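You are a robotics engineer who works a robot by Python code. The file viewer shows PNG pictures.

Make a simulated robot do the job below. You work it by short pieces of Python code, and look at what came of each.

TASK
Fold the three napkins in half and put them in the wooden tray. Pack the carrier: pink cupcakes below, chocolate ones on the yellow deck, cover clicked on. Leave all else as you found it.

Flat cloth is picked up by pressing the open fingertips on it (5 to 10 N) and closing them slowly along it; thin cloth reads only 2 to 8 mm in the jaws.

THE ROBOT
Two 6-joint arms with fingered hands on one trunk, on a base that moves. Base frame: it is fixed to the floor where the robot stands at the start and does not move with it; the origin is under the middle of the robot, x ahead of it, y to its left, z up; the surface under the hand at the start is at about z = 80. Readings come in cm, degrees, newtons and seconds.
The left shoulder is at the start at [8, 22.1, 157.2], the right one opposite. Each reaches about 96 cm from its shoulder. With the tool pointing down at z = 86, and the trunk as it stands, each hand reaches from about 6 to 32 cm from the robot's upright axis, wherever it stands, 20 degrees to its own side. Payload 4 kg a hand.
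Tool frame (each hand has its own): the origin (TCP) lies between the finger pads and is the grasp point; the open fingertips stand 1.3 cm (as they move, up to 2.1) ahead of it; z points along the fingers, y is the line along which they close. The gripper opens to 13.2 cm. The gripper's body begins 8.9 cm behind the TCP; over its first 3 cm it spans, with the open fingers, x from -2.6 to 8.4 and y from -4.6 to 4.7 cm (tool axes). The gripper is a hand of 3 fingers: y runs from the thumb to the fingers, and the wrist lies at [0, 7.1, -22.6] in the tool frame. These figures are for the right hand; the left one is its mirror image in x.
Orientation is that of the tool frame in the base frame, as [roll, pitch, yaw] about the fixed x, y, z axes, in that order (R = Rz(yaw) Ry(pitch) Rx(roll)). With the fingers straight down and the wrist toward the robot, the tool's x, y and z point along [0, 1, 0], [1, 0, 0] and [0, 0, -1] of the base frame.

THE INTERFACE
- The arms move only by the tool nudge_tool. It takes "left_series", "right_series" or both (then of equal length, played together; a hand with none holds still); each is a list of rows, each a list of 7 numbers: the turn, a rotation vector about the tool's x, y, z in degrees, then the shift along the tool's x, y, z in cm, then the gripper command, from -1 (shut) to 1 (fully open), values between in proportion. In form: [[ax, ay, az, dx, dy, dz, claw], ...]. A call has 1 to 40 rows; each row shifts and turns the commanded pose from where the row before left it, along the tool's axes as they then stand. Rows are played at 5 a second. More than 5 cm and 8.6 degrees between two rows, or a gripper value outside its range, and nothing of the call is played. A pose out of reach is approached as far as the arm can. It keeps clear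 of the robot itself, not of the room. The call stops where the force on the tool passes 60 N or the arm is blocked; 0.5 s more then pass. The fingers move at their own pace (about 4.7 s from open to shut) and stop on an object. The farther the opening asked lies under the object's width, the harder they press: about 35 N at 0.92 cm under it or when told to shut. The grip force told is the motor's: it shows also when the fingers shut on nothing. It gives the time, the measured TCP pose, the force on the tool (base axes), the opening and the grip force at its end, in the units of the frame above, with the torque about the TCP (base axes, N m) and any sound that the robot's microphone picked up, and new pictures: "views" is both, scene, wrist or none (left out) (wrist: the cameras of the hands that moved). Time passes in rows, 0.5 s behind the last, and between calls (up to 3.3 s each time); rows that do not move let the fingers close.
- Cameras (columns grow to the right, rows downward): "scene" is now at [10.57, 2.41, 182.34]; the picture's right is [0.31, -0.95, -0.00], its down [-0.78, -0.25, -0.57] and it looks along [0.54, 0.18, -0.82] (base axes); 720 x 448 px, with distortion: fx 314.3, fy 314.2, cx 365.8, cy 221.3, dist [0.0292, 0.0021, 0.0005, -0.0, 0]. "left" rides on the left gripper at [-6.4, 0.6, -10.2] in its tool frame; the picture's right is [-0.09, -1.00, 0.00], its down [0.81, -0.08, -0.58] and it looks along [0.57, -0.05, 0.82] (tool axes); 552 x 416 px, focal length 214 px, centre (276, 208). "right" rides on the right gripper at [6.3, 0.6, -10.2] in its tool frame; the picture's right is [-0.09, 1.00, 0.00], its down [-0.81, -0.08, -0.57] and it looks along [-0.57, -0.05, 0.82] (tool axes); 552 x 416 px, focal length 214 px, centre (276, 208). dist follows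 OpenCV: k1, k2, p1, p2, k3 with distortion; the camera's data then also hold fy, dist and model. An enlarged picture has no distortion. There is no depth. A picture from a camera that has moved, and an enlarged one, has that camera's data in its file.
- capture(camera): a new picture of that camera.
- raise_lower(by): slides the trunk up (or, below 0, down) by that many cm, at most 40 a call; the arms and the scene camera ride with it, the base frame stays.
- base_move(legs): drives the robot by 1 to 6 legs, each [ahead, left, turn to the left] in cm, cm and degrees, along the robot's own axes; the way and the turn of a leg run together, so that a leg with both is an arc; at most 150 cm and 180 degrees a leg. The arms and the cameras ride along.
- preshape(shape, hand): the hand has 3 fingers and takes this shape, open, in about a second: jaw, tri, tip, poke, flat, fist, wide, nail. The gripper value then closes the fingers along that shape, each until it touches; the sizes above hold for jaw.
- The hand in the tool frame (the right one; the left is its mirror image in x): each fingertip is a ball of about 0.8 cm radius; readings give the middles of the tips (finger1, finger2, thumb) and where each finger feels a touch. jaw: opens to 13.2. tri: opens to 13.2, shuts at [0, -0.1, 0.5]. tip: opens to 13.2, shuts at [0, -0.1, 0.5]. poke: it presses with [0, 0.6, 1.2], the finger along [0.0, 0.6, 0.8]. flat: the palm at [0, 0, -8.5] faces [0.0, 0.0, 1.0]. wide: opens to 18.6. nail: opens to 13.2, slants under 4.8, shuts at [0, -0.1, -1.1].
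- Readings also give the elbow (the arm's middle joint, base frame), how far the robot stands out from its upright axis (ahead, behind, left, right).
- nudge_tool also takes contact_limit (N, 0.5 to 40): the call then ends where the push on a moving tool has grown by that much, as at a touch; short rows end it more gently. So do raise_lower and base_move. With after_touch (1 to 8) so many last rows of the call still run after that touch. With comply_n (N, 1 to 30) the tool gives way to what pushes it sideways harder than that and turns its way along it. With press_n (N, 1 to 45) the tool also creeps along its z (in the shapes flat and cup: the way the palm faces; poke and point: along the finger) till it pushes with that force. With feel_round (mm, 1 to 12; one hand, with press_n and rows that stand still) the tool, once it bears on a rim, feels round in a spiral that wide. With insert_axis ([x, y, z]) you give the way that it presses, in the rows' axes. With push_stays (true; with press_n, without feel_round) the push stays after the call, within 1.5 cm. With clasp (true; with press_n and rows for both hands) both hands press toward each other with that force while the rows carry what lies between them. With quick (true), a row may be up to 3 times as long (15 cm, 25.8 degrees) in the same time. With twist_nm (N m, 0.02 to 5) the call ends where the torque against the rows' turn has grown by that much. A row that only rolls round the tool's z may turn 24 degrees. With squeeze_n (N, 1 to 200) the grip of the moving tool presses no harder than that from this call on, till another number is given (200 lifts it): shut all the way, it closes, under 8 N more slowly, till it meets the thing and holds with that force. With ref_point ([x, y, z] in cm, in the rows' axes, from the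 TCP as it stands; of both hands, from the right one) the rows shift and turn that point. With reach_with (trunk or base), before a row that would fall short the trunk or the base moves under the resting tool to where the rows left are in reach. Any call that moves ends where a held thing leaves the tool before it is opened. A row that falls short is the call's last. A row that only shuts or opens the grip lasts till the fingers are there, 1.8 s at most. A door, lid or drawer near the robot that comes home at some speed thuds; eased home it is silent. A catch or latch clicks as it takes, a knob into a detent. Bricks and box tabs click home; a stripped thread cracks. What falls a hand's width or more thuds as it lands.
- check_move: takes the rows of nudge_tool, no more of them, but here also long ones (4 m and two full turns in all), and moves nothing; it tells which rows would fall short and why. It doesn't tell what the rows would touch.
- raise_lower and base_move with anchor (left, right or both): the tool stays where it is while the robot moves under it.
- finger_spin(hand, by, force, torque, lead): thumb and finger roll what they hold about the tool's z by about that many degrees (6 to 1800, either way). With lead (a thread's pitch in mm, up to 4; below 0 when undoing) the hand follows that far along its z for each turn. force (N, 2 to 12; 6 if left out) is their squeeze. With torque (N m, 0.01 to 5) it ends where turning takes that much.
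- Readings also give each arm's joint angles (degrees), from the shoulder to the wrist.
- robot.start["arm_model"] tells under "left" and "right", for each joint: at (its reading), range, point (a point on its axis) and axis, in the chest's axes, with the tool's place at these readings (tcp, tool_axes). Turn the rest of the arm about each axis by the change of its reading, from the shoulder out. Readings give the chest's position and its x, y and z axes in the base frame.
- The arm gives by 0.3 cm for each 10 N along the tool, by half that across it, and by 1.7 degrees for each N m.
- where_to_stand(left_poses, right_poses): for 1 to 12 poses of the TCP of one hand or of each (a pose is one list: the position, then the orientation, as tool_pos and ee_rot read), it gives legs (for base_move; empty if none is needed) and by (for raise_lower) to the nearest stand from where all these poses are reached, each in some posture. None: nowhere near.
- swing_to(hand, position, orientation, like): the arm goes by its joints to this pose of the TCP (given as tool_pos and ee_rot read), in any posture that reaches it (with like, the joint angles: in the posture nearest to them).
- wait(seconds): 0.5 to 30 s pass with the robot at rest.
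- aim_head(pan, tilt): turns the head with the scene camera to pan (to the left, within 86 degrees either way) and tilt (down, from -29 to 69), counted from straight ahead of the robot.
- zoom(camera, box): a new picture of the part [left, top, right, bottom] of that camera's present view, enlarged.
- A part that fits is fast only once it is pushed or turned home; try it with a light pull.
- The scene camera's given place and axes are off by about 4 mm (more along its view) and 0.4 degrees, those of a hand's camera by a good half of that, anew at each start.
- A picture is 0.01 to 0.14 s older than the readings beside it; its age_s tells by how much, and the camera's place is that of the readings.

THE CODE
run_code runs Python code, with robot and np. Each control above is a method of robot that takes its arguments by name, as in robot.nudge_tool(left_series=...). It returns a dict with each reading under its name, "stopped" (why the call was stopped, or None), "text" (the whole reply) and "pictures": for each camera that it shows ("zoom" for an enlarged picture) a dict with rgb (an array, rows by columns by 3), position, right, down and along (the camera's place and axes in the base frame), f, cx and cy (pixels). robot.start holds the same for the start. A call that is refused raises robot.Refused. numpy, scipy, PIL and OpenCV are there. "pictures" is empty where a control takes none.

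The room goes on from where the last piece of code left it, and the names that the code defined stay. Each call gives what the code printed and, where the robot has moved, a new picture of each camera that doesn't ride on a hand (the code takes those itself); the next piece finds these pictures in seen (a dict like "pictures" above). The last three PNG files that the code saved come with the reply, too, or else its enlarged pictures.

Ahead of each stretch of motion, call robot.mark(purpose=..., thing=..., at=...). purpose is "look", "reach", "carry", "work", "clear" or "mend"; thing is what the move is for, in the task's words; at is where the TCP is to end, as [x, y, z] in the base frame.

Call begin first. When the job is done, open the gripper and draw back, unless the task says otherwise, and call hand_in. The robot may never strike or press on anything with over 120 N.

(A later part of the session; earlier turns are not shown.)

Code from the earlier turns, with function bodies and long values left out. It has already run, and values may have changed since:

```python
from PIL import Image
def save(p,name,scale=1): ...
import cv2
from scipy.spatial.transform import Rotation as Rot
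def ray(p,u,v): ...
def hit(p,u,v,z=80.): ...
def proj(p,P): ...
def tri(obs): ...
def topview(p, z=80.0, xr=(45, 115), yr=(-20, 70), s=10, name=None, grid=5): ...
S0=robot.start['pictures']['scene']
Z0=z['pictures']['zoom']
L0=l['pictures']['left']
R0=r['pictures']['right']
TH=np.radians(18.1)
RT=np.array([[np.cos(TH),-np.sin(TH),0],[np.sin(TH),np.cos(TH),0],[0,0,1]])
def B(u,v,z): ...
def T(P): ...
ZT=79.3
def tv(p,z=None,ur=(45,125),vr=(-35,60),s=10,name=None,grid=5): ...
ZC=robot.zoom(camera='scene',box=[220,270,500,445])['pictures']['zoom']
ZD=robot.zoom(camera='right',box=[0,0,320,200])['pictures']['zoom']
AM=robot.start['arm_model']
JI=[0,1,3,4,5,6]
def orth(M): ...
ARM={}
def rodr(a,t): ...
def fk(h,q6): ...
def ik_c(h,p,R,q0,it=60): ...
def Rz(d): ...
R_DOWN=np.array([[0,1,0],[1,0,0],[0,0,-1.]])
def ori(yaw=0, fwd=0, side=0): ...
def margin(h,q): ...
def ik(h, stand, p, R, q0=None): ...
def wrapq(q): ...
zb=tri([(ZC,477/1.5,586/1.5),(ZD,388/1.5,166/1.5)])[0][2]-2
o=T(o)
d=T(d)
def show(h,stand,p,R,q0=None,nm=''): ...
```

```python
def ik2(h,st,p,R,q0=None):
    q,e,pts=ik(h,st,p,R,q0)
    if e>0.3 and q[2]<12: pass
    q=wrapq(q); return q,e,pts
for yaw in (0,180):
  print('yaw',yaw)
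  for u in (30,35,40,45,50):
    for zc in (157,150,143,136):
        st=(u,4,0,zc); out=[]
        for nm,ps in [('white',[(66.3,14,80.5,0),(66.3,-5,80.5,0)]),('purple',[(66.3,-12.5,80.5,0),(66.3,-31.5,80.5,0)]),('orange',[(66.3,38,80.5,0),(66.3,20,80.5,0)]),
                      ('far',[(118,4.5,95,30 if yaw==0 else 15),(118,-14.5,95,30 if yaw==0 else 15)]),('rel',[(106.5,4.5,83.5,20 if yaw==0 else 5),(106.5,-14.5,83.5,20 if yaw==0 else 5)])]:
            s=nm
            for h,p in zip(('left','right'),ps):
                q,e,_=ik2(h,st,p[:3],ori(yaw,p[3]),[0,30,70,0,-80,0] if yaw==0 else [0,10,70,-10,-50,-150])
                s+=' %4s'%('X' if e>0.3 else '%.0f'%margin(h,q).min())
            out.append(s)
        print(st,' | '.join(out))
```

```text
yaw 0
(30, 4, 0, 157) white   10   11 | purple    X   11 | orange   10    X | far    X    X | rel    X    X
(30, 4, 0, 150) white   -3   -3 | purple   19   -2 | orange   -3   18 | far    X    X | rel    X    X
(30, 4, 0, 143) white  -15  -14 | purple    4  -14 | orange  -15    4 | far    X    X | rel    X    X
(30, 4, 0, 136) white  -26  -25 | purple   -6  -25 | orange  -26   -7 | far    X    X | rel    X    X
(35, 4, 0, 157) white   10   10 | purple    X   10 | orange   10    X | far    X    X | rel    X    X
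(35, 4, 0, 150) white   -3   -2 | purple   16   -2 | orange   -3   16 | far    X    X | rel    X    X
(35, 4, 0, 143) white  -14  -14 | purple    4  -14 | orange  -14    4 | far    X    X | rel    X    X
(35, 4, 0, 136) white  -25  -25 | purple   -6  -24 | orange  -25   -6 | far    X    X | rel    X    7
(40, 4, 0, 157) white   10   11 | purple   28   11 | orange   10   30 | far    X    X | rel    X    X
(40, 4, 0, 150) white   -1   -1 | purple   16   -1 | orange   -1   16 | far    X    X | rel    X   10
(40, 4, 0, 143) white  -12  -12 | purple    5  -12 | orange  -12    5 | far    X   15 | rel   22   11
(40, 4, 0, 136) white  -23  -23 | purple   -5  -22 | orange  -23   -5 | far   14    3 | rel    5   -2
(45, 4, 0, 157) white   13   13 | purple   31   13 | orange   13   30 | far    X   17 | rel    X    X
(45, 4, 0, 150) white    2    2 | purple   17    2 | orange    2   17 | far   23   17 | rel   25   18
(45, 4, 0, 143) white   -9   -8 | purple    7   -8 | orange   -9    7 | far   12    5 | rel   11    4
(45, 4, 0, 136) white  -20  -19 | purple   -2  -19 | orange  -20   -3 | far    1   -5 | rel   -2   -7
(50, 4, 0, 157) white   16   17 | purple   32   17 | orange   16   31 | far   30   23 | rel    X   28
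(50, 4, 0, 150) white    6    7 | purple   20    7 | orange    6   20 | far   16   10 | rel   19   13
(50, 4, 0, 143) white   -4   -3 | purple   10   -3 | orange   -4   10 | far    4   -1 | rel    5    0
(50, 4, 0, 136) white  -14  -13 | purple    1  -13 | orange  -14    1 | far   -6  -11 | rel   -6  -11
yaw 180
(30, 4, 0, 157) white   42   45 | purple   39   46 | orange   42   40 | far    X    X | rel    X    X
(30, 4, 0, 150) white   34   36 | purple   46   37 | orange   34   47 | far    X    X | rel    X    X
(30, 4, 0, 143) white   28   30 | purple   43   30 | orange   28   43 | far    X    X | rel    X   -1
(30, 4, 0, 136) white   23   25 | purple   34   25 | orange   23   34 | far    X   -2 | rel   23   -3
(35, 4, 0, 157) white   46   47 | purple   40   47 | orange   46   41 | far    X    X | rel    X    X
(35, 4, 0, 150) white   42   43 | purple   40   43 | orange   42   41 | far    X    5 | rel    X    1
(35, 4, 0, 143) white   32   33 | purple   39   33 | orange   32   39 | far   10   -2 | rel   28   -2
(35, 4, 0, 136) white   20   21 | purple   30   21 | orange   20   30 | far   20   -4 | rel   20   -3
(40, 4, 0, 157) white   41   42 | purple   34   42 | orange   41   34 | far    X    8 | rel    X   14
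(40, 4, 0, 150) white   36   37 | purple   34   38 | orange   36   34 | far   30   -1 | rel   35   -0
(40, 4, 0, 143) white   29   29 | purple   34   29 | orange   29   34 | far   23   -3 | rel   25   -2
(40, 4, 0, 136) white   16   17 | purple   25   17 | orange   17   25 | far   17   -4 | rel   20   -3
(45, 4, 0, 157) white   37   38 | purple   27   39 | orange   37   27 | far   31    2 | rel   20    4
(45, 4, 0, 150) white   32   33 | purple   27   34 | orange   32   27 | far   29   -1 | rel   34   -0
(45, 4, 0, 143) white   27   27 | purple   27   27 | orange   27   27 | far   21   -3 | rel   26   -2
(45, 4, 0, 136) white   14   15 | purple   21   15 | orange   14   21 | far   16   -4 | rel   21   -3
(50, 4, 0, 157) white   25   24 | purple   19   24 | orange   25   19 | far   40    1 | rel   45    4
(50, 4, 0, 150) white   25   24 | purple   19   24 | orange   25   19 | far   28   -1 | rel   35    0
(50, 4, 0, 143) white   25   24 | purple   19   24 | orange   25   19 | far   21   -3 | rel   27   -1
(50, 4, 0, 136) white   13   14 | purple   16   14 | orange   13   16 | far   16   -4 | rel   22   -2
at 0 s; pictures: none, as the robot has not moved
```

```python
from scipy.spatial.transform import Slerp
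from scipy.ndimage import uniform_filter1d
ST=dict(robot.start); GR={'left':13.2,'right':13.2}
def upd(r):
    for k,v in r.items():
        if k not in('pictures',): ST[k]=v
    return r
def cur(h):
    R=Rot.from_euler('xyz',ST[h+'_ee_rot'],degrees=True).as_matrix()
    return T(ST[h+'_tool_pos']),RT.T@R
def stand():
    c=T(ST['chest position']); return (c[0],c[1],ST['robot x, y, heading'][2]-np.degrees(TH),c[2])
def gv(o): return float(np.clip(2*o/13.2-1,-1,1))
def path(W,v=16.,w=30.,sm=0.6,start=None,gs=2.8):
    # W: {hand:[(pos,R,opening[,speed]),...]} in table axes; returns samples at 5 Hz
    hs=list(W); n=len(W[hs[0]]); K={}
    for h in hs:
        p,R=cur(h) if start is None else start[h][:2]
        g=GR[h] if start is None else start[h][2]
        k=[(p,R,g,v)]
        for x in W[h]:
            k.append((np.array(x[0],float) if x[0] is not None else k[-1][0], x[1] if x[1] is not None else k[-1][1], x[2] if len(x)>2 and x[2] is not None else k[-1][2], x[3] if len(x)>3 else v))
        K[h]=k
    ts=[0.]
    for i in range(n):
        d=0.05
        for h in hs:
            a,b=K[h][i],K[h][i+1]
            d=max(d,np.linalg.norm(b[0]-a[0])/b[3],np.degrees(Rot.from_matrix(a[1].T@b[1]).magnitude())/w)
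        ts.append(ts[-1]+d)
    ts=np.array(ts); N=max(1,int(np.ceil((ts[-1]+sm)/0.2-1e-6))); ts*=(N*0.2-sm)/ts[-1]
    dt=0.01; tt=np.arange(-100,int(round(N*0.2/dt))+101)*dt; tc=np.clip(tt-sm/2,0,ts[-1]); out={}
    idx=100+20*np.arange(N+1); m=max(1,int(round(sm/dt))-1)
    for h in hs:
        k=K[h]; P=np.stack([np.interp(tc,ts,[x[0][j] for x in k]) for j in range(3)],1)
        Q=Slerp(ts,Rot.from_matrix([x[1] for x in k]))(tc).as_quat()
        for i in range(1,len(Q)):
            if Q[i]@Q[i-1]<0: Q[i]*=-1
        G=np.interp(tc,ts,[x[2] for x in k])
        P=uniform_filter1d(P,m,axis=0,mode='nearest');Q=uniform_filter1d(Q,m,axis=0,mode='nearest')
        out[h]=[(P[i],Rot.from_quat(Q[i]).as_matrix(),G[min(i+30,len(G)-1)]) for i in idx]
    return out
def rows(S):
    rr=[]
    for a,b in zip(S[:-1],S[1:]):
        rr.append([float(x) for x in np.r_[np.degrees(Rot.from_matrix(a[1].T@b[1]).as_rotvec()),a[1].T@(b[0]-a[0]),gv(b[2])]])
    return rr
WALL_V=46.3; WALL_U=121.5
def audit(P,st=None,q0=None,verbose=False):
    st=st or stand(); res={}
    for h,S in P.items():
        q=np.array(ST[h+'_joint angles'])[JI] if q0 is None else q0[h]
        mm=(999,);me=0;wv=-99;wu=-99;ez=999;dq=0
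        for i,(p,R,g) in enumerate(S):
            qn,e,pts=ik(h,st,p,R,q); 
            if i: dq=max(dq,np.abs(qn-q).max())
            q=qn; m=margin(h,q)
            if m.min()<mm[0]: mm=(round(m.min()),'joint',JI[int(m.argmin())]+1,'row',i)
            me=max(me,e); wv=max(wv,pts[2][1]+8,pts[4][1]+7); wu=max(wu,pts[4][0]+7); ez=min(ez,pts[2][2]-8)
            if verbose: print(i,p.round(1),q.round(0),'%.1f'%e,pts[2].round(0),pts[4].round(0))
        print(h,'rows',len(S)-1,'margin',mm,'err %.1f'%me,'arm max v %.1f max u %.1f elbow low %.0f'%(wv,wu,ez),'dq %.0f'%dq,'q end',q.round(0)); res[h]=q
    return res
def state(hs=('left','right')):
    for h in hs:
        p,R=cur(h)
        print(h,'T',p,'z',R[:,2].round(3),'y',R[:,1].round(3),'open',ST[h+'_opening'],'gf',ST[h+'_gripper_force'],'F',T(ST[h+'_force']).round(1),'q',np.array(ST[h+'_joint angles'])[JI].round(0))
    print('stand',np.array(stand()),'t',ST['time'],'stopped',ST.get('stopped'))
def extra(r):
    for ln in r['text'].split('\n'):
        k=ln.split(':')[0]
        if k not in robot.start: print('  >',ln)
def play(P,**kw):
    RR={h:rows(S) for h,S in P.items()}; n=len(next(iter(RR.values())))
    for i in range(0,n,40):
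        r=upd(robot.nudge_tool(**{h+'_series':x[i:i+40] for h,x in RR.items()},**kw)); extra(r)
        if r['stopped']: break
    for h,S in P.items():
        GR[h]=S[-1][2]; print(h,'miss',(cur(h)[0]-S[-1][0]).round(2),'deg %.1f'%np.degrees(Rot.from_matrix(cur(h)[1].T@S[-1][1]).magnitude()))
    state(list(P)); return r
def chk(P):
    r=robot.check_move(**{h+'_series':rows(S)[:40] for h,S in P.items()}); print(r['text'])
def mark(purpose,thing,p): robot.mark(purpose=purpose,thing=thing,at=[float(x) for x in B(*p).round(1)])
st=stand(); print(st)
Rc=Rz(st[2]); c=np.array([st[0],st[1],0])
W={'left':[(c+Rc@np.array([45,16,101]),Rc@ori(0,25),8),(c+Rc@np.array([19,10,92]),Rc@ori(0,10),4.5)],
   'right':[(c+Rc@np.array([40,-6,98]),Rc@ori(0,14),8),(c+Rc@np.array([19,-10,92]),Rc@ori(0,10),4.5)]}
P=path(W); audit(P); chk(P)
```

```text
(np.float64(0.5695699812672467), np.float64(-0.059916912797875796), np.float64(-17.900000000000006), np.float64(157.2))
left rows 21 margin (-4, 'joint', 6, 'row', 12) err 0.0 arm max v 39.1 max u 78.8 elbow low 112 dq 8 q end [ -40.  -29.  113.   20. -107.   42.]
right rows 21 margin (-10, 'joint', 6, 'row', 6) err 0.0 arm max v -7.7 max u 69.1 elbow low 112 dq 10 q end [ -40.  -29.  113.   20. -107.   42.]
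left hand would fall short: row 6, 7, 8, 10 (row 6: joint 5 at its end (1 is at the shoulder); short by 1.1 cm and 0.0 degrees; another posture of the arm reaches the last pose; with reach_with the robot looks for a place from which the rows are in reach)
right hand would fall short: row 2, 3, 4, 5, 6, 7, 8, 9, 10, 11, 12, 13, 14, 15, 16, 17, 18, 19, 20 (row 2: joint 5 at its end (1 is at the shoulder); short by 1.0 cm and 1.0 degrees; another posture of the arm reaches the last pose; with reach_with the robot looks for a place from which the rows are in reach)
left fingertips at the last pose, as now bent (base frame): [[26.7, 8.9, 92.8], [26.7, 11.3, 92.8], [12.1, 10.1, 90.3]]
right fingertips at the last pose, as now bent (base frame): [[26.8, -8.7, 92.8], [26.8, -11.1, 92.8], [12.1, -9.9, 90.3]]
at 0 s; pictures: scene
```

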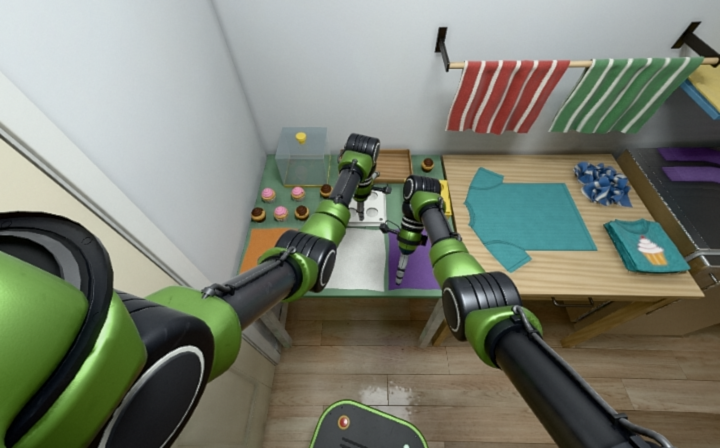

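```python
W={'left':[(c+Rc@np.array([53,18,101]),Rc@ori(0,32),9),(c+Rc@np.array([34,14,95]),Rc@ori(0,26),6),(c+Rc@np.array([19,10,90]),Rc@ori(0,8),4.5)],
   'right':[(c+Rc@np.array([49,1,97.5]),Rc@ori(0,27),9),(c+Rc@np.array([34,-6,94]),Rc@ori(0,22),6),(c+Rc@np.array([19,-10,90]),Rc@ori(0,8),4.5)]}
P=path(W); audit(P); chk(P)
```

```text
left rows 21 margin (4, 'joint', 6, 'row', 8) err 0.0 arm max v 38.0 max u 78.8 elbow low 112 dq 8 q end [ -38.  -27.  109.   20. -107.   40.]
right rows 21 margin (-2, 'joint', 6, 'row', 3) err 0.0 arm max v -6.2 max u 69.1 elbow low 112 dq 10 q end [ -39.  -27.  109.   20. -107.   40.]
right hand would fall short: row 2, 3, 4, 5, 6, 7, 8, 9, 10, 11, 12, 13, 14, 15, 16, 17, 18, 19, 20, 21 (row 2: joint 5 at its end (1 is at the shoulder); short by 0.8 cm and 2.0 degrees; another posture of the arm reaches the last pose; with reach_with the robot looks for a place from which the rows are in reach)
left fingertips at the last pose, as now bent (base frame): [[26.8, 9.0, 90.6], [26.8, 11.4, 90.6], [12.0, 10.1, 88.6]]
right fingertips at the last pose, as now bent (base frame): [[26.8, -8.7, 90.6], [26.8, -11.1, 90.6], [12.1, -9.9, 88.6]]
at 0 s; pictures: scene
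```

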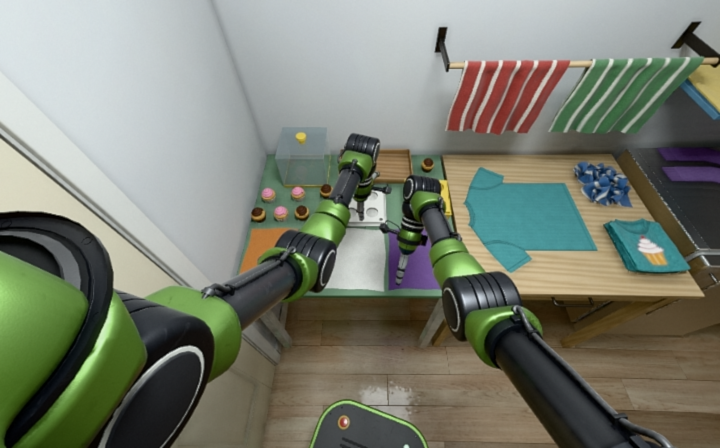

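```python
W={'left':[(c+Rc@np.array([62,20,102]),Rc@ori(0,31),11),(c+Rc@np.array([48,17,98]),Rc@ori(0,30),9),(c+Rc@np.array([34,14,94]),Rc@ori(0,24),6),(c+Rc@np.array([19,10.5,90]),Rc@ori(0,8),4.5)],
   'right':[(c+Rc@np.array([56,3,94]),Rc@ori(0,12),11),(c+Rc@np.array([46,-2,91]),Rc@ori(0,20),9),(c+Rc@np.array([34,-6,90]),Rc@ori(0,18),6),(c+Rc@np.array([19,-10.5,90]),Rc@ori(0,8),4.5)]}
P=path(W); audit(P); chk(P)
```

```text
left rows 21 margin (5, 'joint', 6, 'row', 7) err 0.0 arm max v 38.1 max u 78.8 elbow low 112 dq 8 q end [ -37.  -28.  109.   20. -107.   38.]
right rows 21 margin (1, 'joint', 6, 'row', 0) err 0.0 arm max v -7.7 max u 69.1 elbow low 112 dq 8 q end [ -37.  -28.  109.   20. -107.   39.]
every row is in reach
left fingertips at the last pose, as now bent (base frame): [[26.8, 9.5, 90.5], [26.8, 11.9, 90.5], [12.0, 10.6, 88.6]]
right fingertips at the last pose, as now bent (base frame): [[26.8, -9.2, 90.6], [26.8, -11.6, 90.6], [12.1, -10.5, 88.6]]
at 0 s; pictures: scene
```

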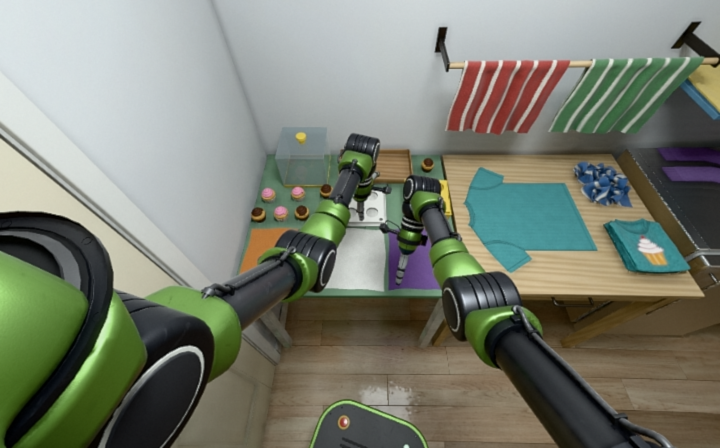

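```python
mark('reach','white napkin',P['left'][-1][0])
r=play(P)
print(ST['left_fingertips'],ST['right_fingertips'],ST['stands out'])
def zs(box,name=None,scale=1.5,cam='scene'):
    p=robot.zoom(camera=cam,box=[int(x) for x in box])['pictures']['zoom']
    if name: save(p,name,scale)
    return p
Z1=zs([230,115,470,305],'a.png')
Z1d=zs([375,140,465,230],'b.png')
Z1c=zs([330,135,430,235],'c.png')
```

```text
> left joints allow a turn about the tool's z of: [30.0, -110.0]
  > right joints allow a turn about the tool's z of: [110.0, -30.0]
left miss [-0.1   0.03  0.  ] deg 0.3
right miss [-0.19 -0.1   0.01] deg 0.2
left T [21.78  4.12 90.  ] z [ 0.14 -0.04 -0.99] y [ 0.94 -0.3   0.14] open 4.53 gf 0.0 F [ 0.1 -0.4  0. ] q [ -37.  -28.  109.   19. -107.   39.]
right T [ 15.23 -15.99  90.01] z [ 0.13 -0.04 -0.99] y [ 0.94 -0.31  0.14] open 4.53 gf 0.1 F [-0.1 -0.4  0.3] q [ -37.  -28.  109.   20. -107.   38.]
stand [  0.04  -0.   -17.9  157.2 ] t 4.8 stopped None
[[-1.19, 3.11, 0.49], [1.18, 3.08, 0.52], [0.04, -3.23, 0.38]] [[1.15, 3.09, 0.53], [-1.18, 3.12, 0.54], [-0.02, -3.17, 0.37]] [30.0, 29.0, 38.0, 38.0]
at 5 s; pictures: scene, a.png, b.png, c.png
```

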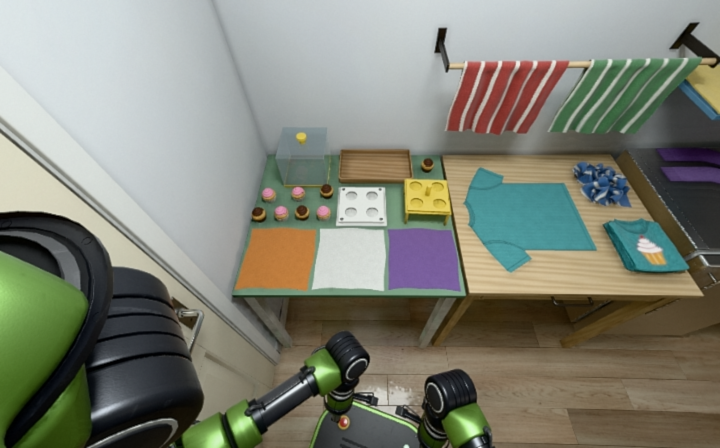

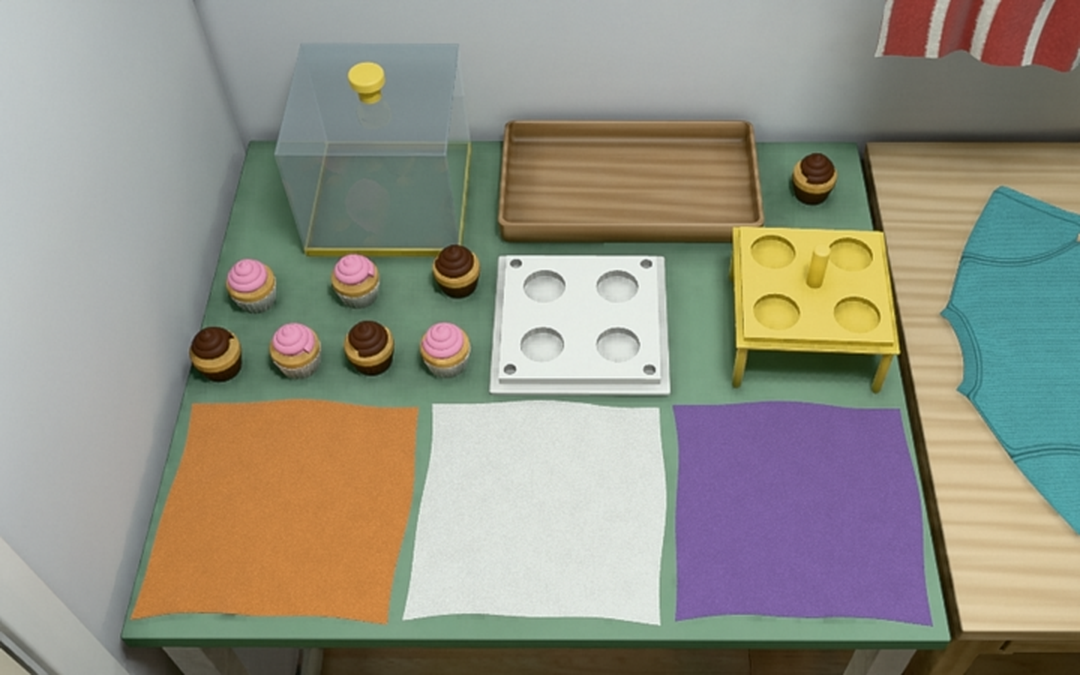

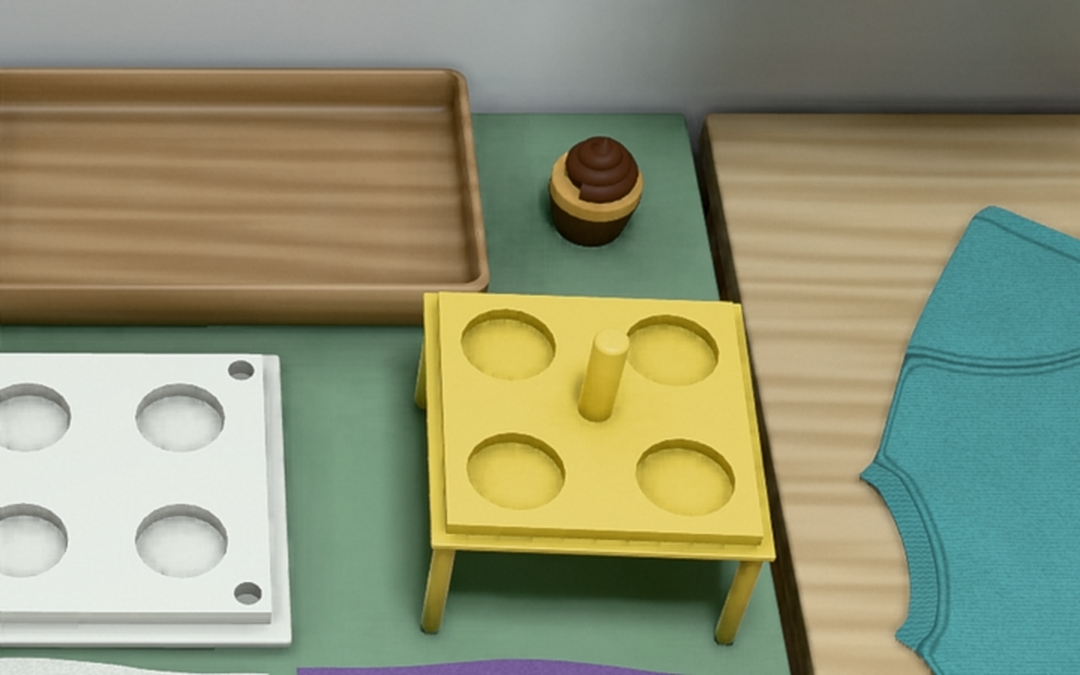

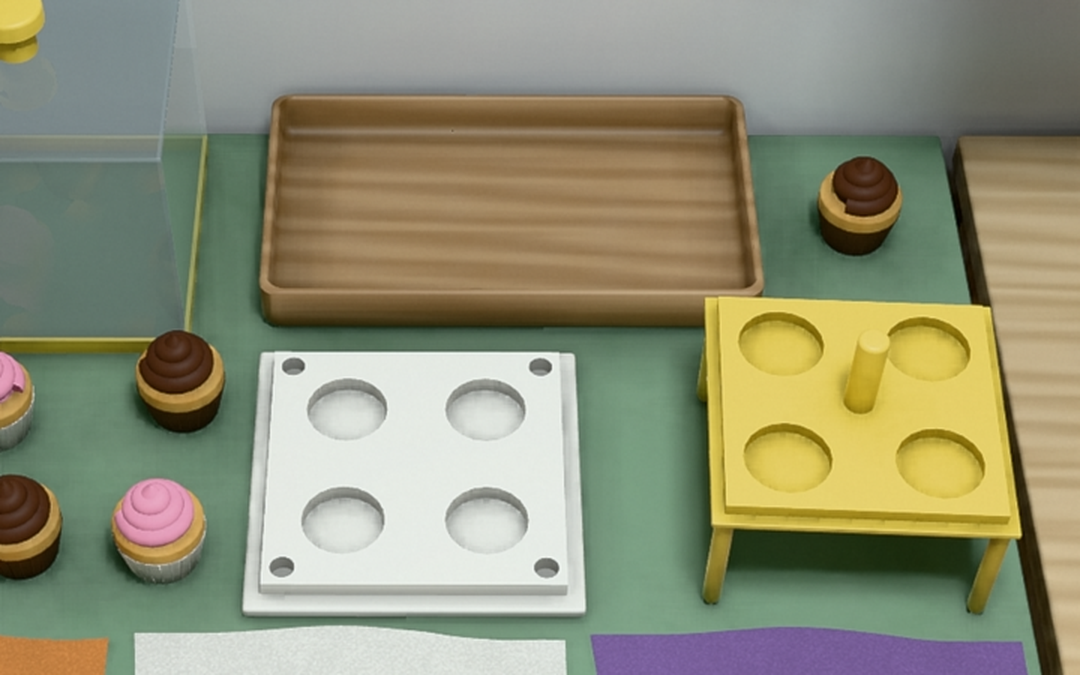

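```python
S1=seen['scene']
def H(p,x,y,z=None,s=1.5): return T(hit(p,x/s,y/s,ZT if z is None else z))
for nm,pts in [('orange',[(193,404),(418,408),(388,624),(132,618)]),('white',[(433,405),(660,409),(660,625),(403,619)]),('purple',[(673,406),(900,409),(932,625),(675,619)])]:
    print(nm,[H(Z1,*q)[:2].round(1).tolist() for q in pts])
print('table',[H(Z1,*q)[:2].round(1).tolist() for q in [(249,142),(857,144),(950,640),(122,636)]])
print('tray near bottom',H(Z1c,275,324),H(Z1c,700,326))
for zz in (82.5,83,83.5,84): print(zz,'tray rim',[H(Z1c,*q,z=zz)[:2].round(1).tolist() for q in [(272,96),(743,96),(763,290),(261,290)]])
print('tray far floor line',H(Z1c,500,133,z=79.9))
# handle
for px in [(200,312),(190,350),(180,312)]:
    o,d=ray(S1,*px);o=T(o);d=T(d); print(px,[(o+d*(v-o[1])/d[1]).round(1) for v in (41,47)])
# left wall: floor line
print(H(S1,278,364,0,1),H(S1,268,430,0,1))
# wall corner
o,d=ray(Z1,245/1.5,152/1.5);o=T(o);d=T(d);print('corner',[(o+d*(v-o[1])/d[1]).round(1) for v in (46,47,48)])
o,d=ray(Z1,198/1.5,3/1.5);o=T(o);d=T(d);print('corner',[(o+d*(v-o[1])/d[1]).round(1) for v in (46,47,48)])
Zh=zs([150,270,290,380],'a.png')
tv(Z1,ur=(48,125),vr=(-40,50),s=12,name='b.png')
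Z1a=zs([240,120,350,230],'c.png')
```

```text
orange [[78.9, 43.6], [78.3, 18.6], [53.1, 19.3], [53.7, 44.4]]
white [[78.7, 17.0], [78.2, -8.1], [53.0, -7.2], [53.6, 17.9]]
purple [[78.6, -9.5], [78.2, -34.5], [53.0, -33.7], [53.6, -8.7]]
table [[120.4, 44.8], [120.0, -35.4], [51.5, -35.2], [51.9, 44.9]]
tray near bottom [102.9   10.03  79.3 ] [102.72 -17.5   79.3 ]
82.5 tray rim [[120.8, 10.8], [120.8, -21.4], [102.9, -21.2], [102.9, 10.7]]
83 tray rim [[120.3, 10.8], [120.3, -21.3], [102.4, -21.1], [102.4, 10.7]]
83.5 tray rim [[119.7, 10.7], [119.7, -21.2], [102.0, -21.0], [102.0, 10.6]]
84 tray rim [[119.2, 10.7], [119.2, -21.1], [101.5, -20.9], [101.5, 10.5]]
tray far floor line [120.    -4.79  79.9 ]
(200, 312) [array([ 37.5,  41. , 103.4]), array([41.4, 47. , 92.1])]
(190, 350) [array([ 28.7,  41. , 102.5]), array([31.4, 47. , 91.1])]
(180, 312) [array([ 34.7,  41. , 111.8]), array([ 38.2,  47. , 101.7])]
[44.97 45.96  0.  ] [16.16 45.84  0.  ]
corner [array([121. ,  46. ,  76.9]), array([123.3,  47. ,  74.7]), array([125.7,  48. ,  72.5])]
corner [array([122.3,  46. ,  99.5]), array([124.7,  47. ,  97.8]), array([127.1,  48. ,  96. ])]
at 5 s; pictures: a.png, b.png, c.png
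```

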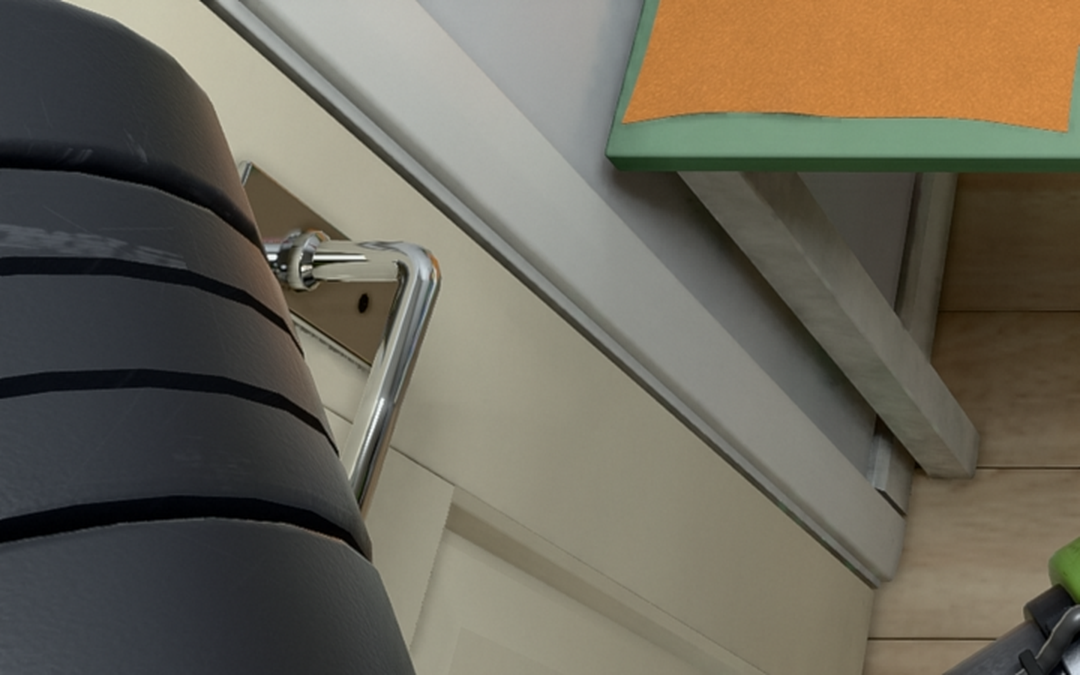

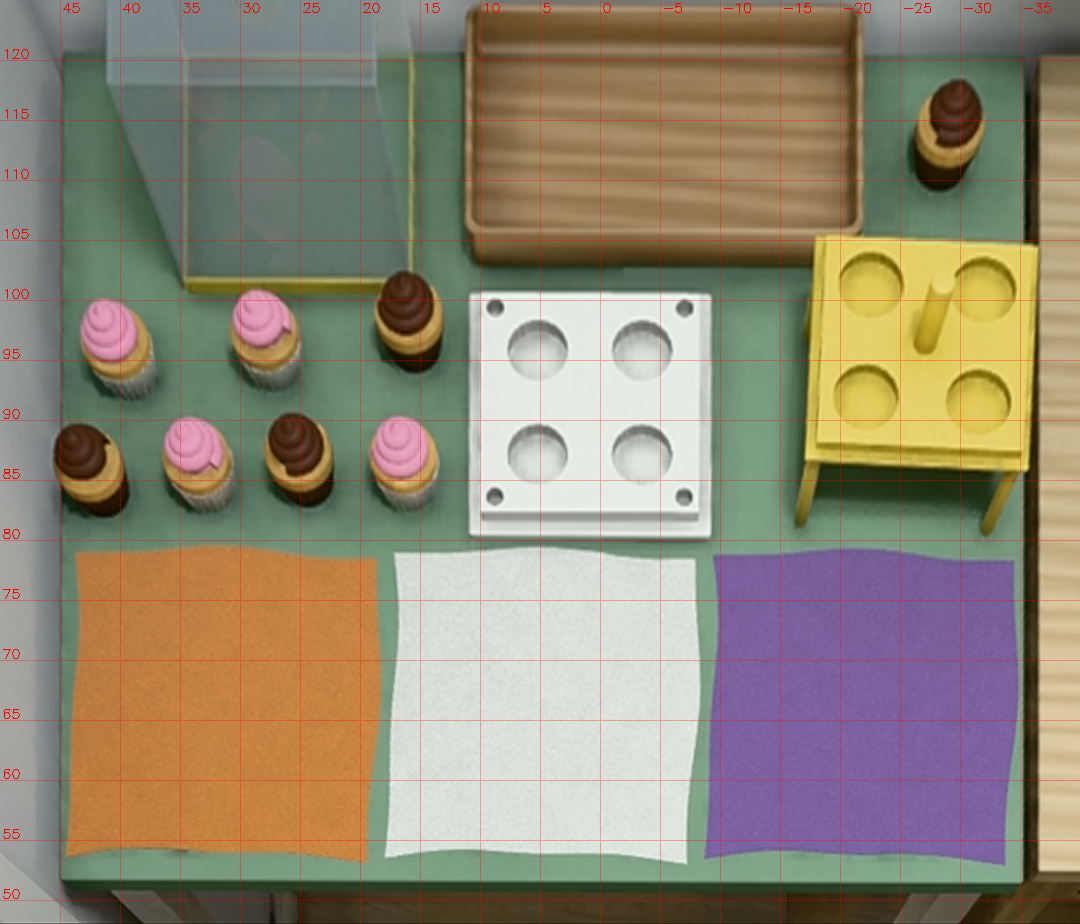

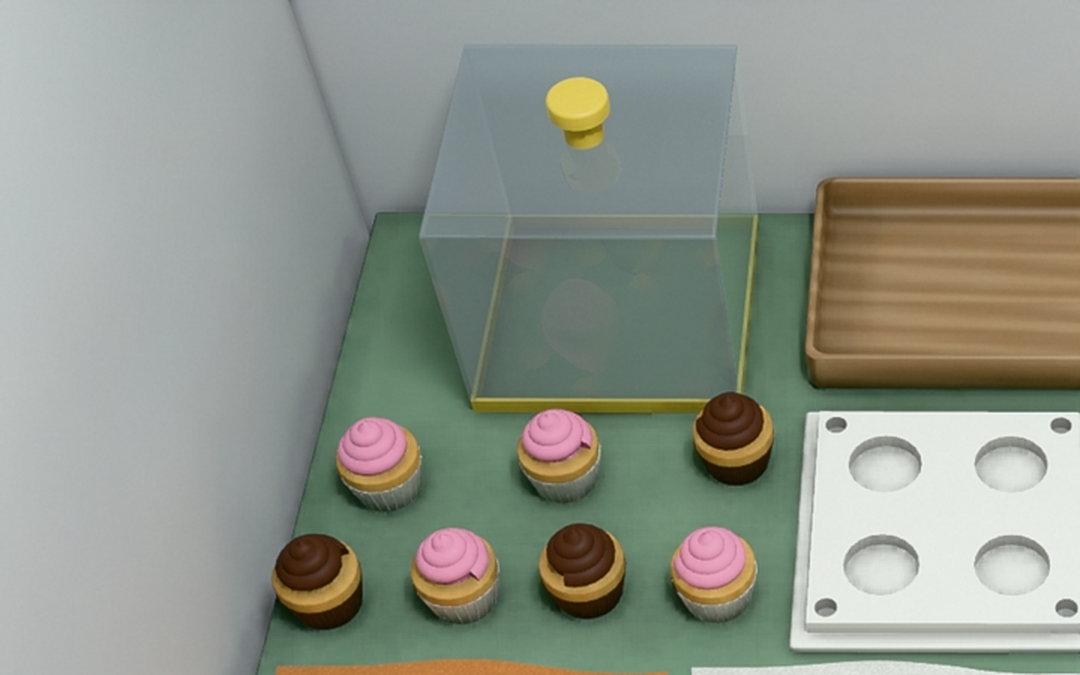

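```python
for u in (46,48,50):
    for zc in (157.2,154,151):
        st=(u,3,0,zc); out=[]
        for nm,ps in [('white',[(66.3,14.4,80.5,0),(66.3,-4.6,80.5,0)]),('purple',[(66.3,-12,80.5,0),(66.3,-31,80.5,0)]),('orange',[(66.3,39,80.5,0),(66.3,21,80.5,0)]),
                      ('lift',[(70,14.4,98,25),(70,-4.6,98,25)]),
                      ('far',[(118,4.2,94,30),(118,-14.8,94,30)]),('rel',[(106.5,4.2,84,20),(106.5,-14.8,84,20)])]:
            s=nm
            for h,p in zip(('left','right'),ps):
                q,e,pts=ik2(h,st,p[:3],ori(0,p[3]))
                s+=' %4s/%3.0f'%('X' if e>0.3 else '%.0f'%margin(h,q).min(),q[2])
            out.append(s)
        print(st,' | '.join(out))
```

```text
(46, 3, 0, 157.2) white   13/ 83   15/ 81 | purple   29/ 48   13/ 83 | orange   15/ 81   33/ 38 | lift   11/125   10/123 | far    X/  8   20/ 22 | rel    X/  8   17/ 19
(46, 3, 0, 154) white    8/ 91   10/ 89 | purple   23/ 59    8/ 90 | orange    9/ 89   26/ 51 | lift    6/131    5/128 | far    X/  8   26/ 39 | rel    X/ 24   25/ 41
(46, 3, 0, 151) white    3/ 98    5/ 95 | purple   18/ 68    4/ 97 | orange    5/ 96   21/ 61 | lift    1/136   -0/133 | far   25/ 27   19/ 48 | rel   27/ 33   18/ 52
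(48, 3, 0, 157.2) white   14/ 85   16/ 83 | purple   30/ 51   15/ 84 | orange   16/ 83   34/ 41 | lift   13/127   12/124 | far    X/ 11   30/ 39 | rel    X/ 28   31/ 36
(48, 3, 0, 154) white    9/ 93   11/ 90 | purple   24/ 62   10/ 92 | orange   11/ 91   27/ 54 | lift    8/132    7/130 | far   26/ 28   22/ 49 | rel   27/ 29   22/ 49
(48, 3, 0, 151) white    5/ 99    7/ 97 | purple   19/ 70    5/ 99 | orange    7/ 97   21/ 63 | lift    3/137    2/134 | far   23/ 41   16/ 56 | rel   22/ 44   15/ 58
(50, 3, 0, 157.2) white   16/ 87   18/ 84 | purple   31/ 53   17/ 86 | orange   18/ 85   34/ 44 | lift   15/128   14/125 | far   25/ 27   26/ 48 | rel   13/ 15   27/ 45
(50, 3, 0, 154) white   11/ 94   13/ 92 | purple   25/ 64   12/ 94 | orange   13/ 92   28/ 56 | lift   10/133    9/131 | far   26/ 41   19/ 57 | rel   27/ 40   20/ 56
(50, 3, 0, 151) white    7/101    9/ 99 | purple   20/ 72    7/100 | orange    9/ 99   22/ 65 | lift    5/138    4/135 | far   19/ 50   13/ 63 | rel   20/ 51   14/ 64
at 5 s; pictures: none, as the robot has not moved
```

```python
mark('reach','white napkin',(69,13,90))
st=stand()
r=upd(robot.base_move(legs=[[0,0,float(-st[2])],[50.0,2.8,0]])); extra(r); state()
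print(ST['robot x, y, heading'])
r=upd(robot.aim_head(pan=0,tilt=66)); S2=r['pictures']['scene']
print({k:v for k,v in S2.items() if k!='rgb'})
def cap(h,name=None,scale=1.6):
    p=robot.capture(camera=h)['pictures'][h]
    if name: save(p,name,scale)
    return p
L2=cap('left','a.png');R2=cap('right','b.png')
```

```text
left T [68.84 13.66 90.02] z [ 0.14  0.   -0.99] y [0.99 0.01 0.14] open 4.53 gf 0.0 F [ 0.9 -0.9  0.9] q [ -37.  -28.  109.   20. -107.   39.]
right T [68.94 -7.44 90.05] z [ 0.14  0.   -0.99] y [0.99 0.   0.14] open 4.53 gf 0.1 F [ 0.4 -0.5 -0.1] q [ -37.  -28.  109.   20. -107.   39.]
stand [ 49.38   2.95  -0.2  157.2 ] t 9.1 stopped None
[46.29, 18.21, 17.9]
{'position': array([ 54.88,  21.06, 181.1 ]), 'right': array([ 0.31, -0.95,  0.  ]), 'down': array([-0.87, -0.29, -0.41]), 'along': array([ 0.39,  0.13, -0.91]), 'f': 314.3, 'cx': 365.8, 'cy': 221.3, 'fy': 314.2, 'dist': array([ 0.03,  0.  ,  0.  , -0.  ,  0.  ]), 'model': 'radial', 'age_s': 0.021}
at 10 s; pictures: scene, a.png, b.png
```

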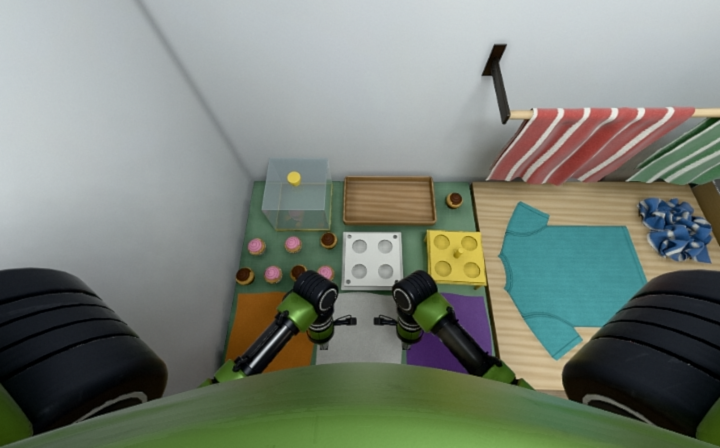

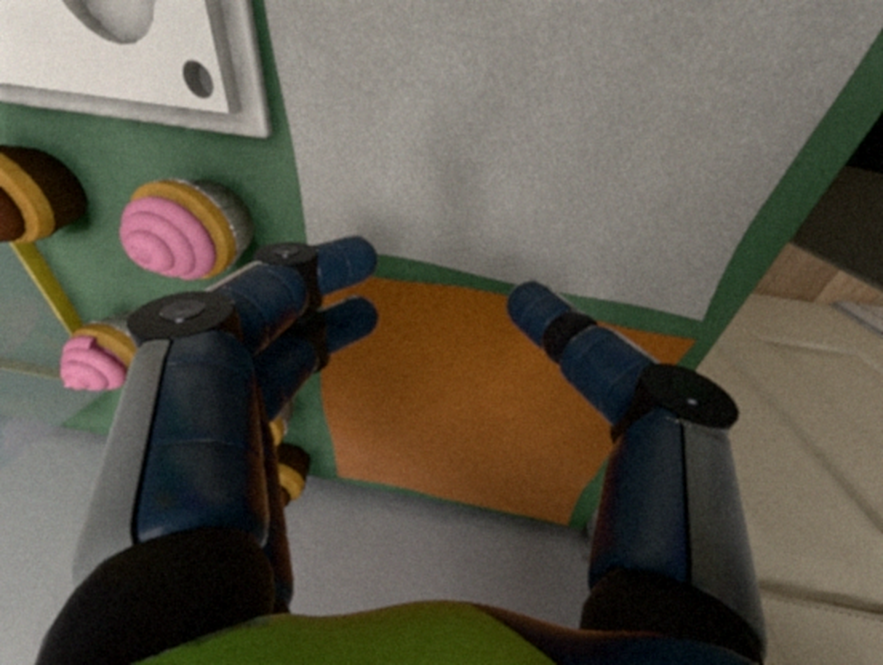

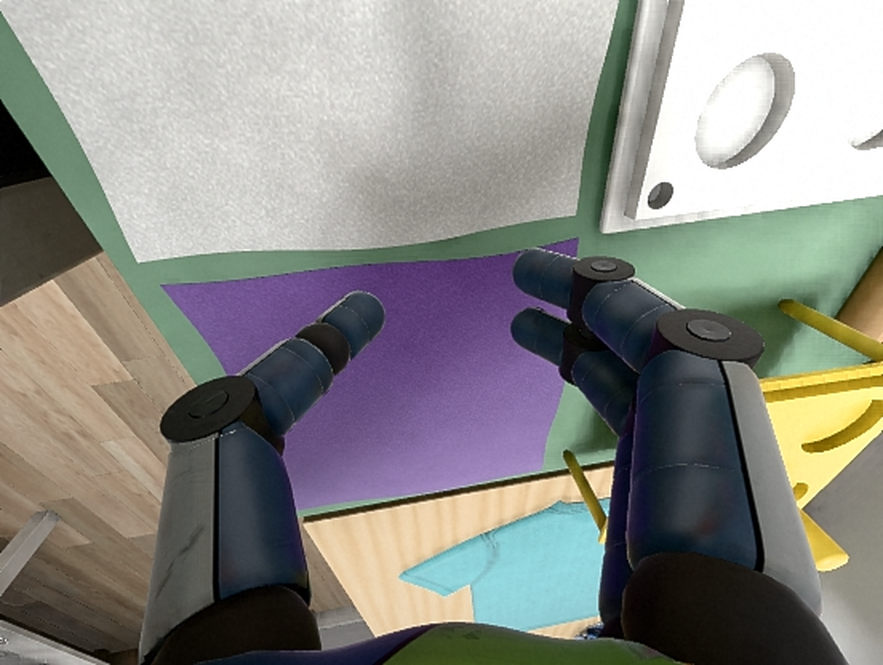

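```python
def toolpt(h,p,px,py,x,s=1.6):
    o,d=ray(p,px/s,py/s); tp,R=cur(h); o=R.T@(T(o)-tp); d=R.T@T(d); return (o+d*(x-o[0])/d[0]).round(1)
print('finger joints',toolpt('right',R2,602,267,2.2),toolpt('right',R2,708,331,2.4),'tip',toolpt('right',R2,532,268,1.2))
print('thumb joints',toolpt('right',R2,325,345,1.0),toolpt('right',R2,209,402,1.3),'tip',toolpt('right',R2,362,312,0))
for nm,a,b in [('white far right',(660,409),(578,215)),('white near right',(660,625),(137,262)),('purple near left',(675,619),(161,285)),('purple far left',(673,406),(578,238))]:
    X,e=tri([(Z1,a[0]/1.5,a[1]/1.5),(R2,b[0]/1.6,b[1]/1.6)]); print(nm,T(X),e,H(R2,*b,s=1.6))
for nm,a,b in [('white near left',(403,619),(702,320)),('orange near right',(388,624),(695,340)),('orange far left',(193,404),(337,476)),('orange near left',(132,618),(570,524))]:
    X,e=tri([(Z1,a[0]/1.5,a[1]/1.5),(L2,b[0]/1.6,b[1]/1.6)]); print(nm,T(X),e,H(L2,*b,s=1.6))
X,e=tri([(Z1c,546/1.5,568/1.5),(R2,660/1.6,195/1.6)]); print('hole NR',T(X),e)
X,e=tri([(Z1c,282/1.5,567/1.5),(L2,198/1.6,79/1.6)]); print('hole NL',T(X),e)
Z2=zs([225,150,495,320],'a.png')
tv(Z2,ur=(68,125),vr=(-40,50),s=12,name='b.png')
Z2c=zs([335,205,495,305],'c.png')
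```

```text
finger joints [ 2.2  4.4 -1.9] [ 2.4  5.  -5.2] tip [1.2 3.2 0.5]
thumb joints [ 1.  -3.1 -2.8] [ 1.3 -5.  -5. ] tip [ 0.  -3.   0.5]
white far right [79.45 -8.34 78.28] [0.52, 0.52] [79.46 -8.27 79.3 ]
white near right [52.94 -7.32 79.52] [0.1, 0.1] [52.78 -7.49 79.3 ]
purple near left [53.51 -8.8  79.65] [0.12, 0.12] [53.28 -9.05 79.3 ]
purple far left [79.31 -9.69 79.03] [0.47, 0.47] [79.68 -9.82 79.3 ]
white near left [53.39 17.61 79.7 ] [0.18, 0.18] [53.08 17.62 79.3 ]
orange near right [52.95 19.11 79.58] [0.1, 0.1] [52.73 19.16 79.3 ]
orange far left [79.16 43.67 79.29] [0.25, 0.25] [79.44 43.92 79.3 ]
orange near left [53.41 44.05 79.68] [0.18, 0.18] [53.08 44.47 79.3 ]
hole NR [81.67 -6.7  82.62] [0.45, 0.45]
hole NL [74.94  7.61 91.46] [0.03, 0.03]
at 10 s; pictures: a.png, b.png, c.png
```

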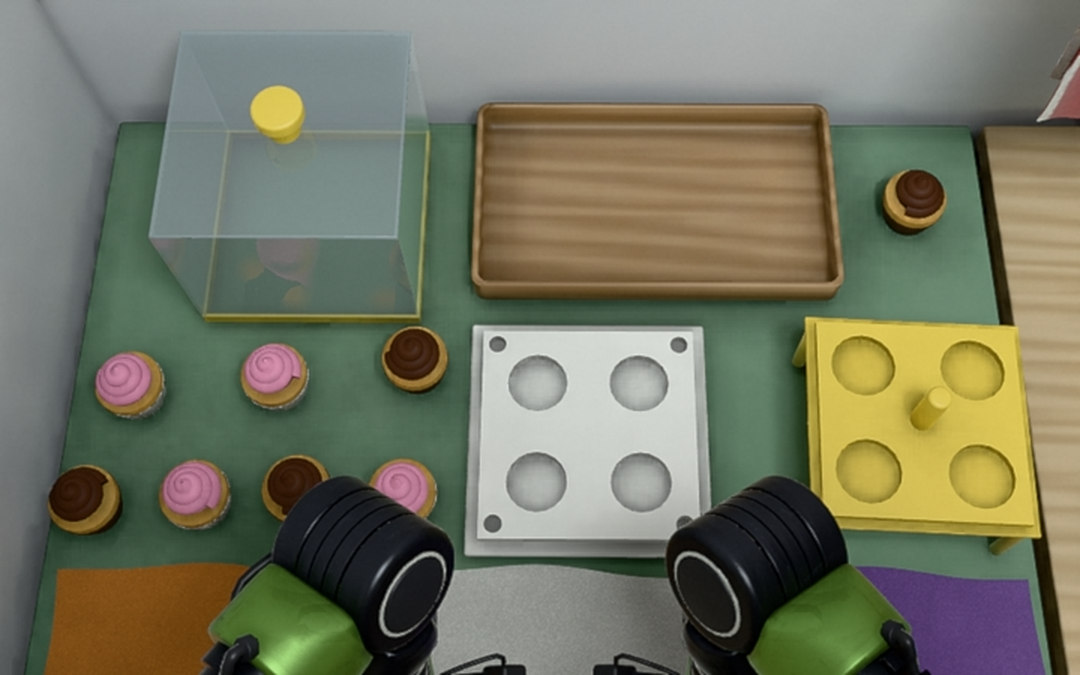

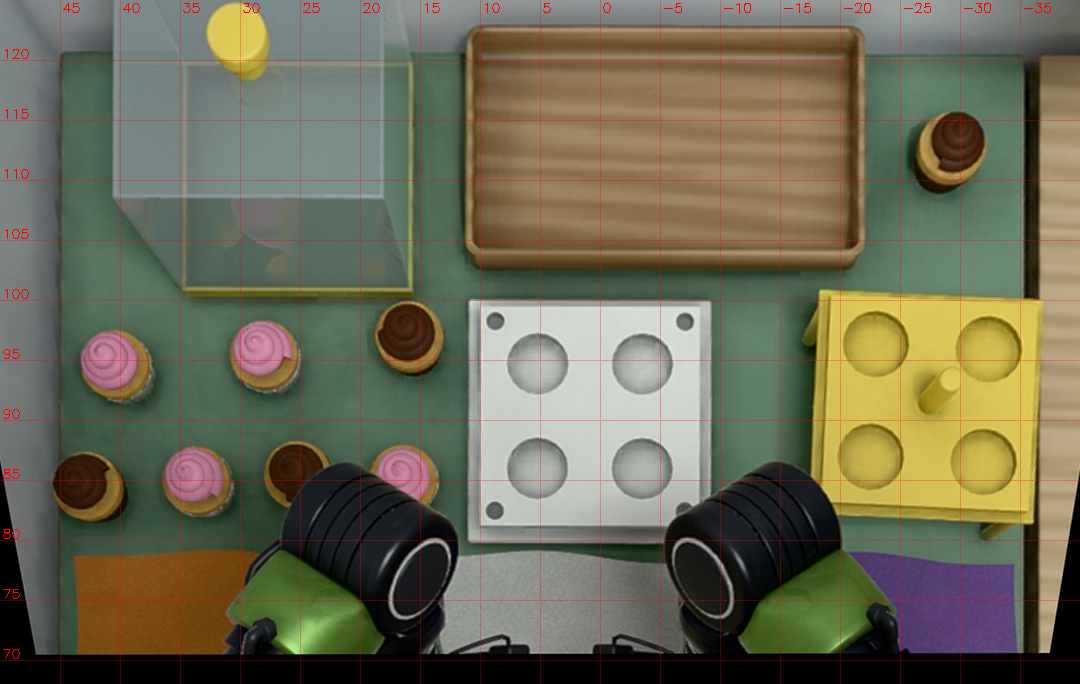

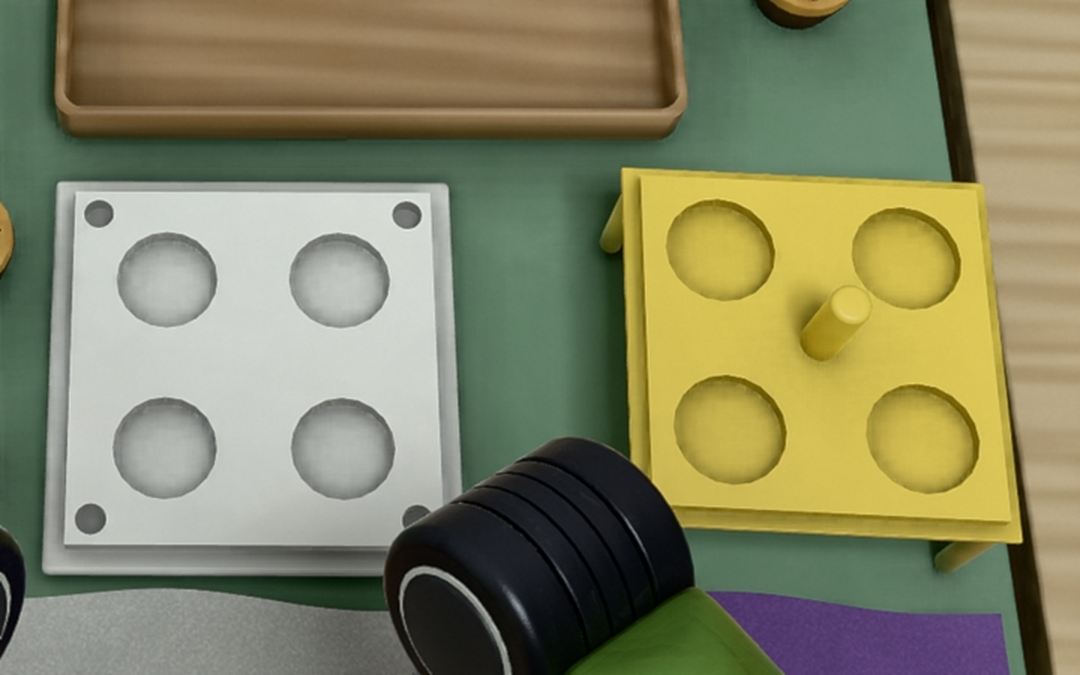

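```python
ZT=80.3
a=tv(L2,ur=(48,84),vr=(2,24),s=20,grid=2);b=tv(R2,ur=(48,84),vr=(-14,8),s=20,grid=2)
Image.fromarray(np.hstack([a,b])).save('a.png')
```

```text
at 10 s; pictures: a.png
```

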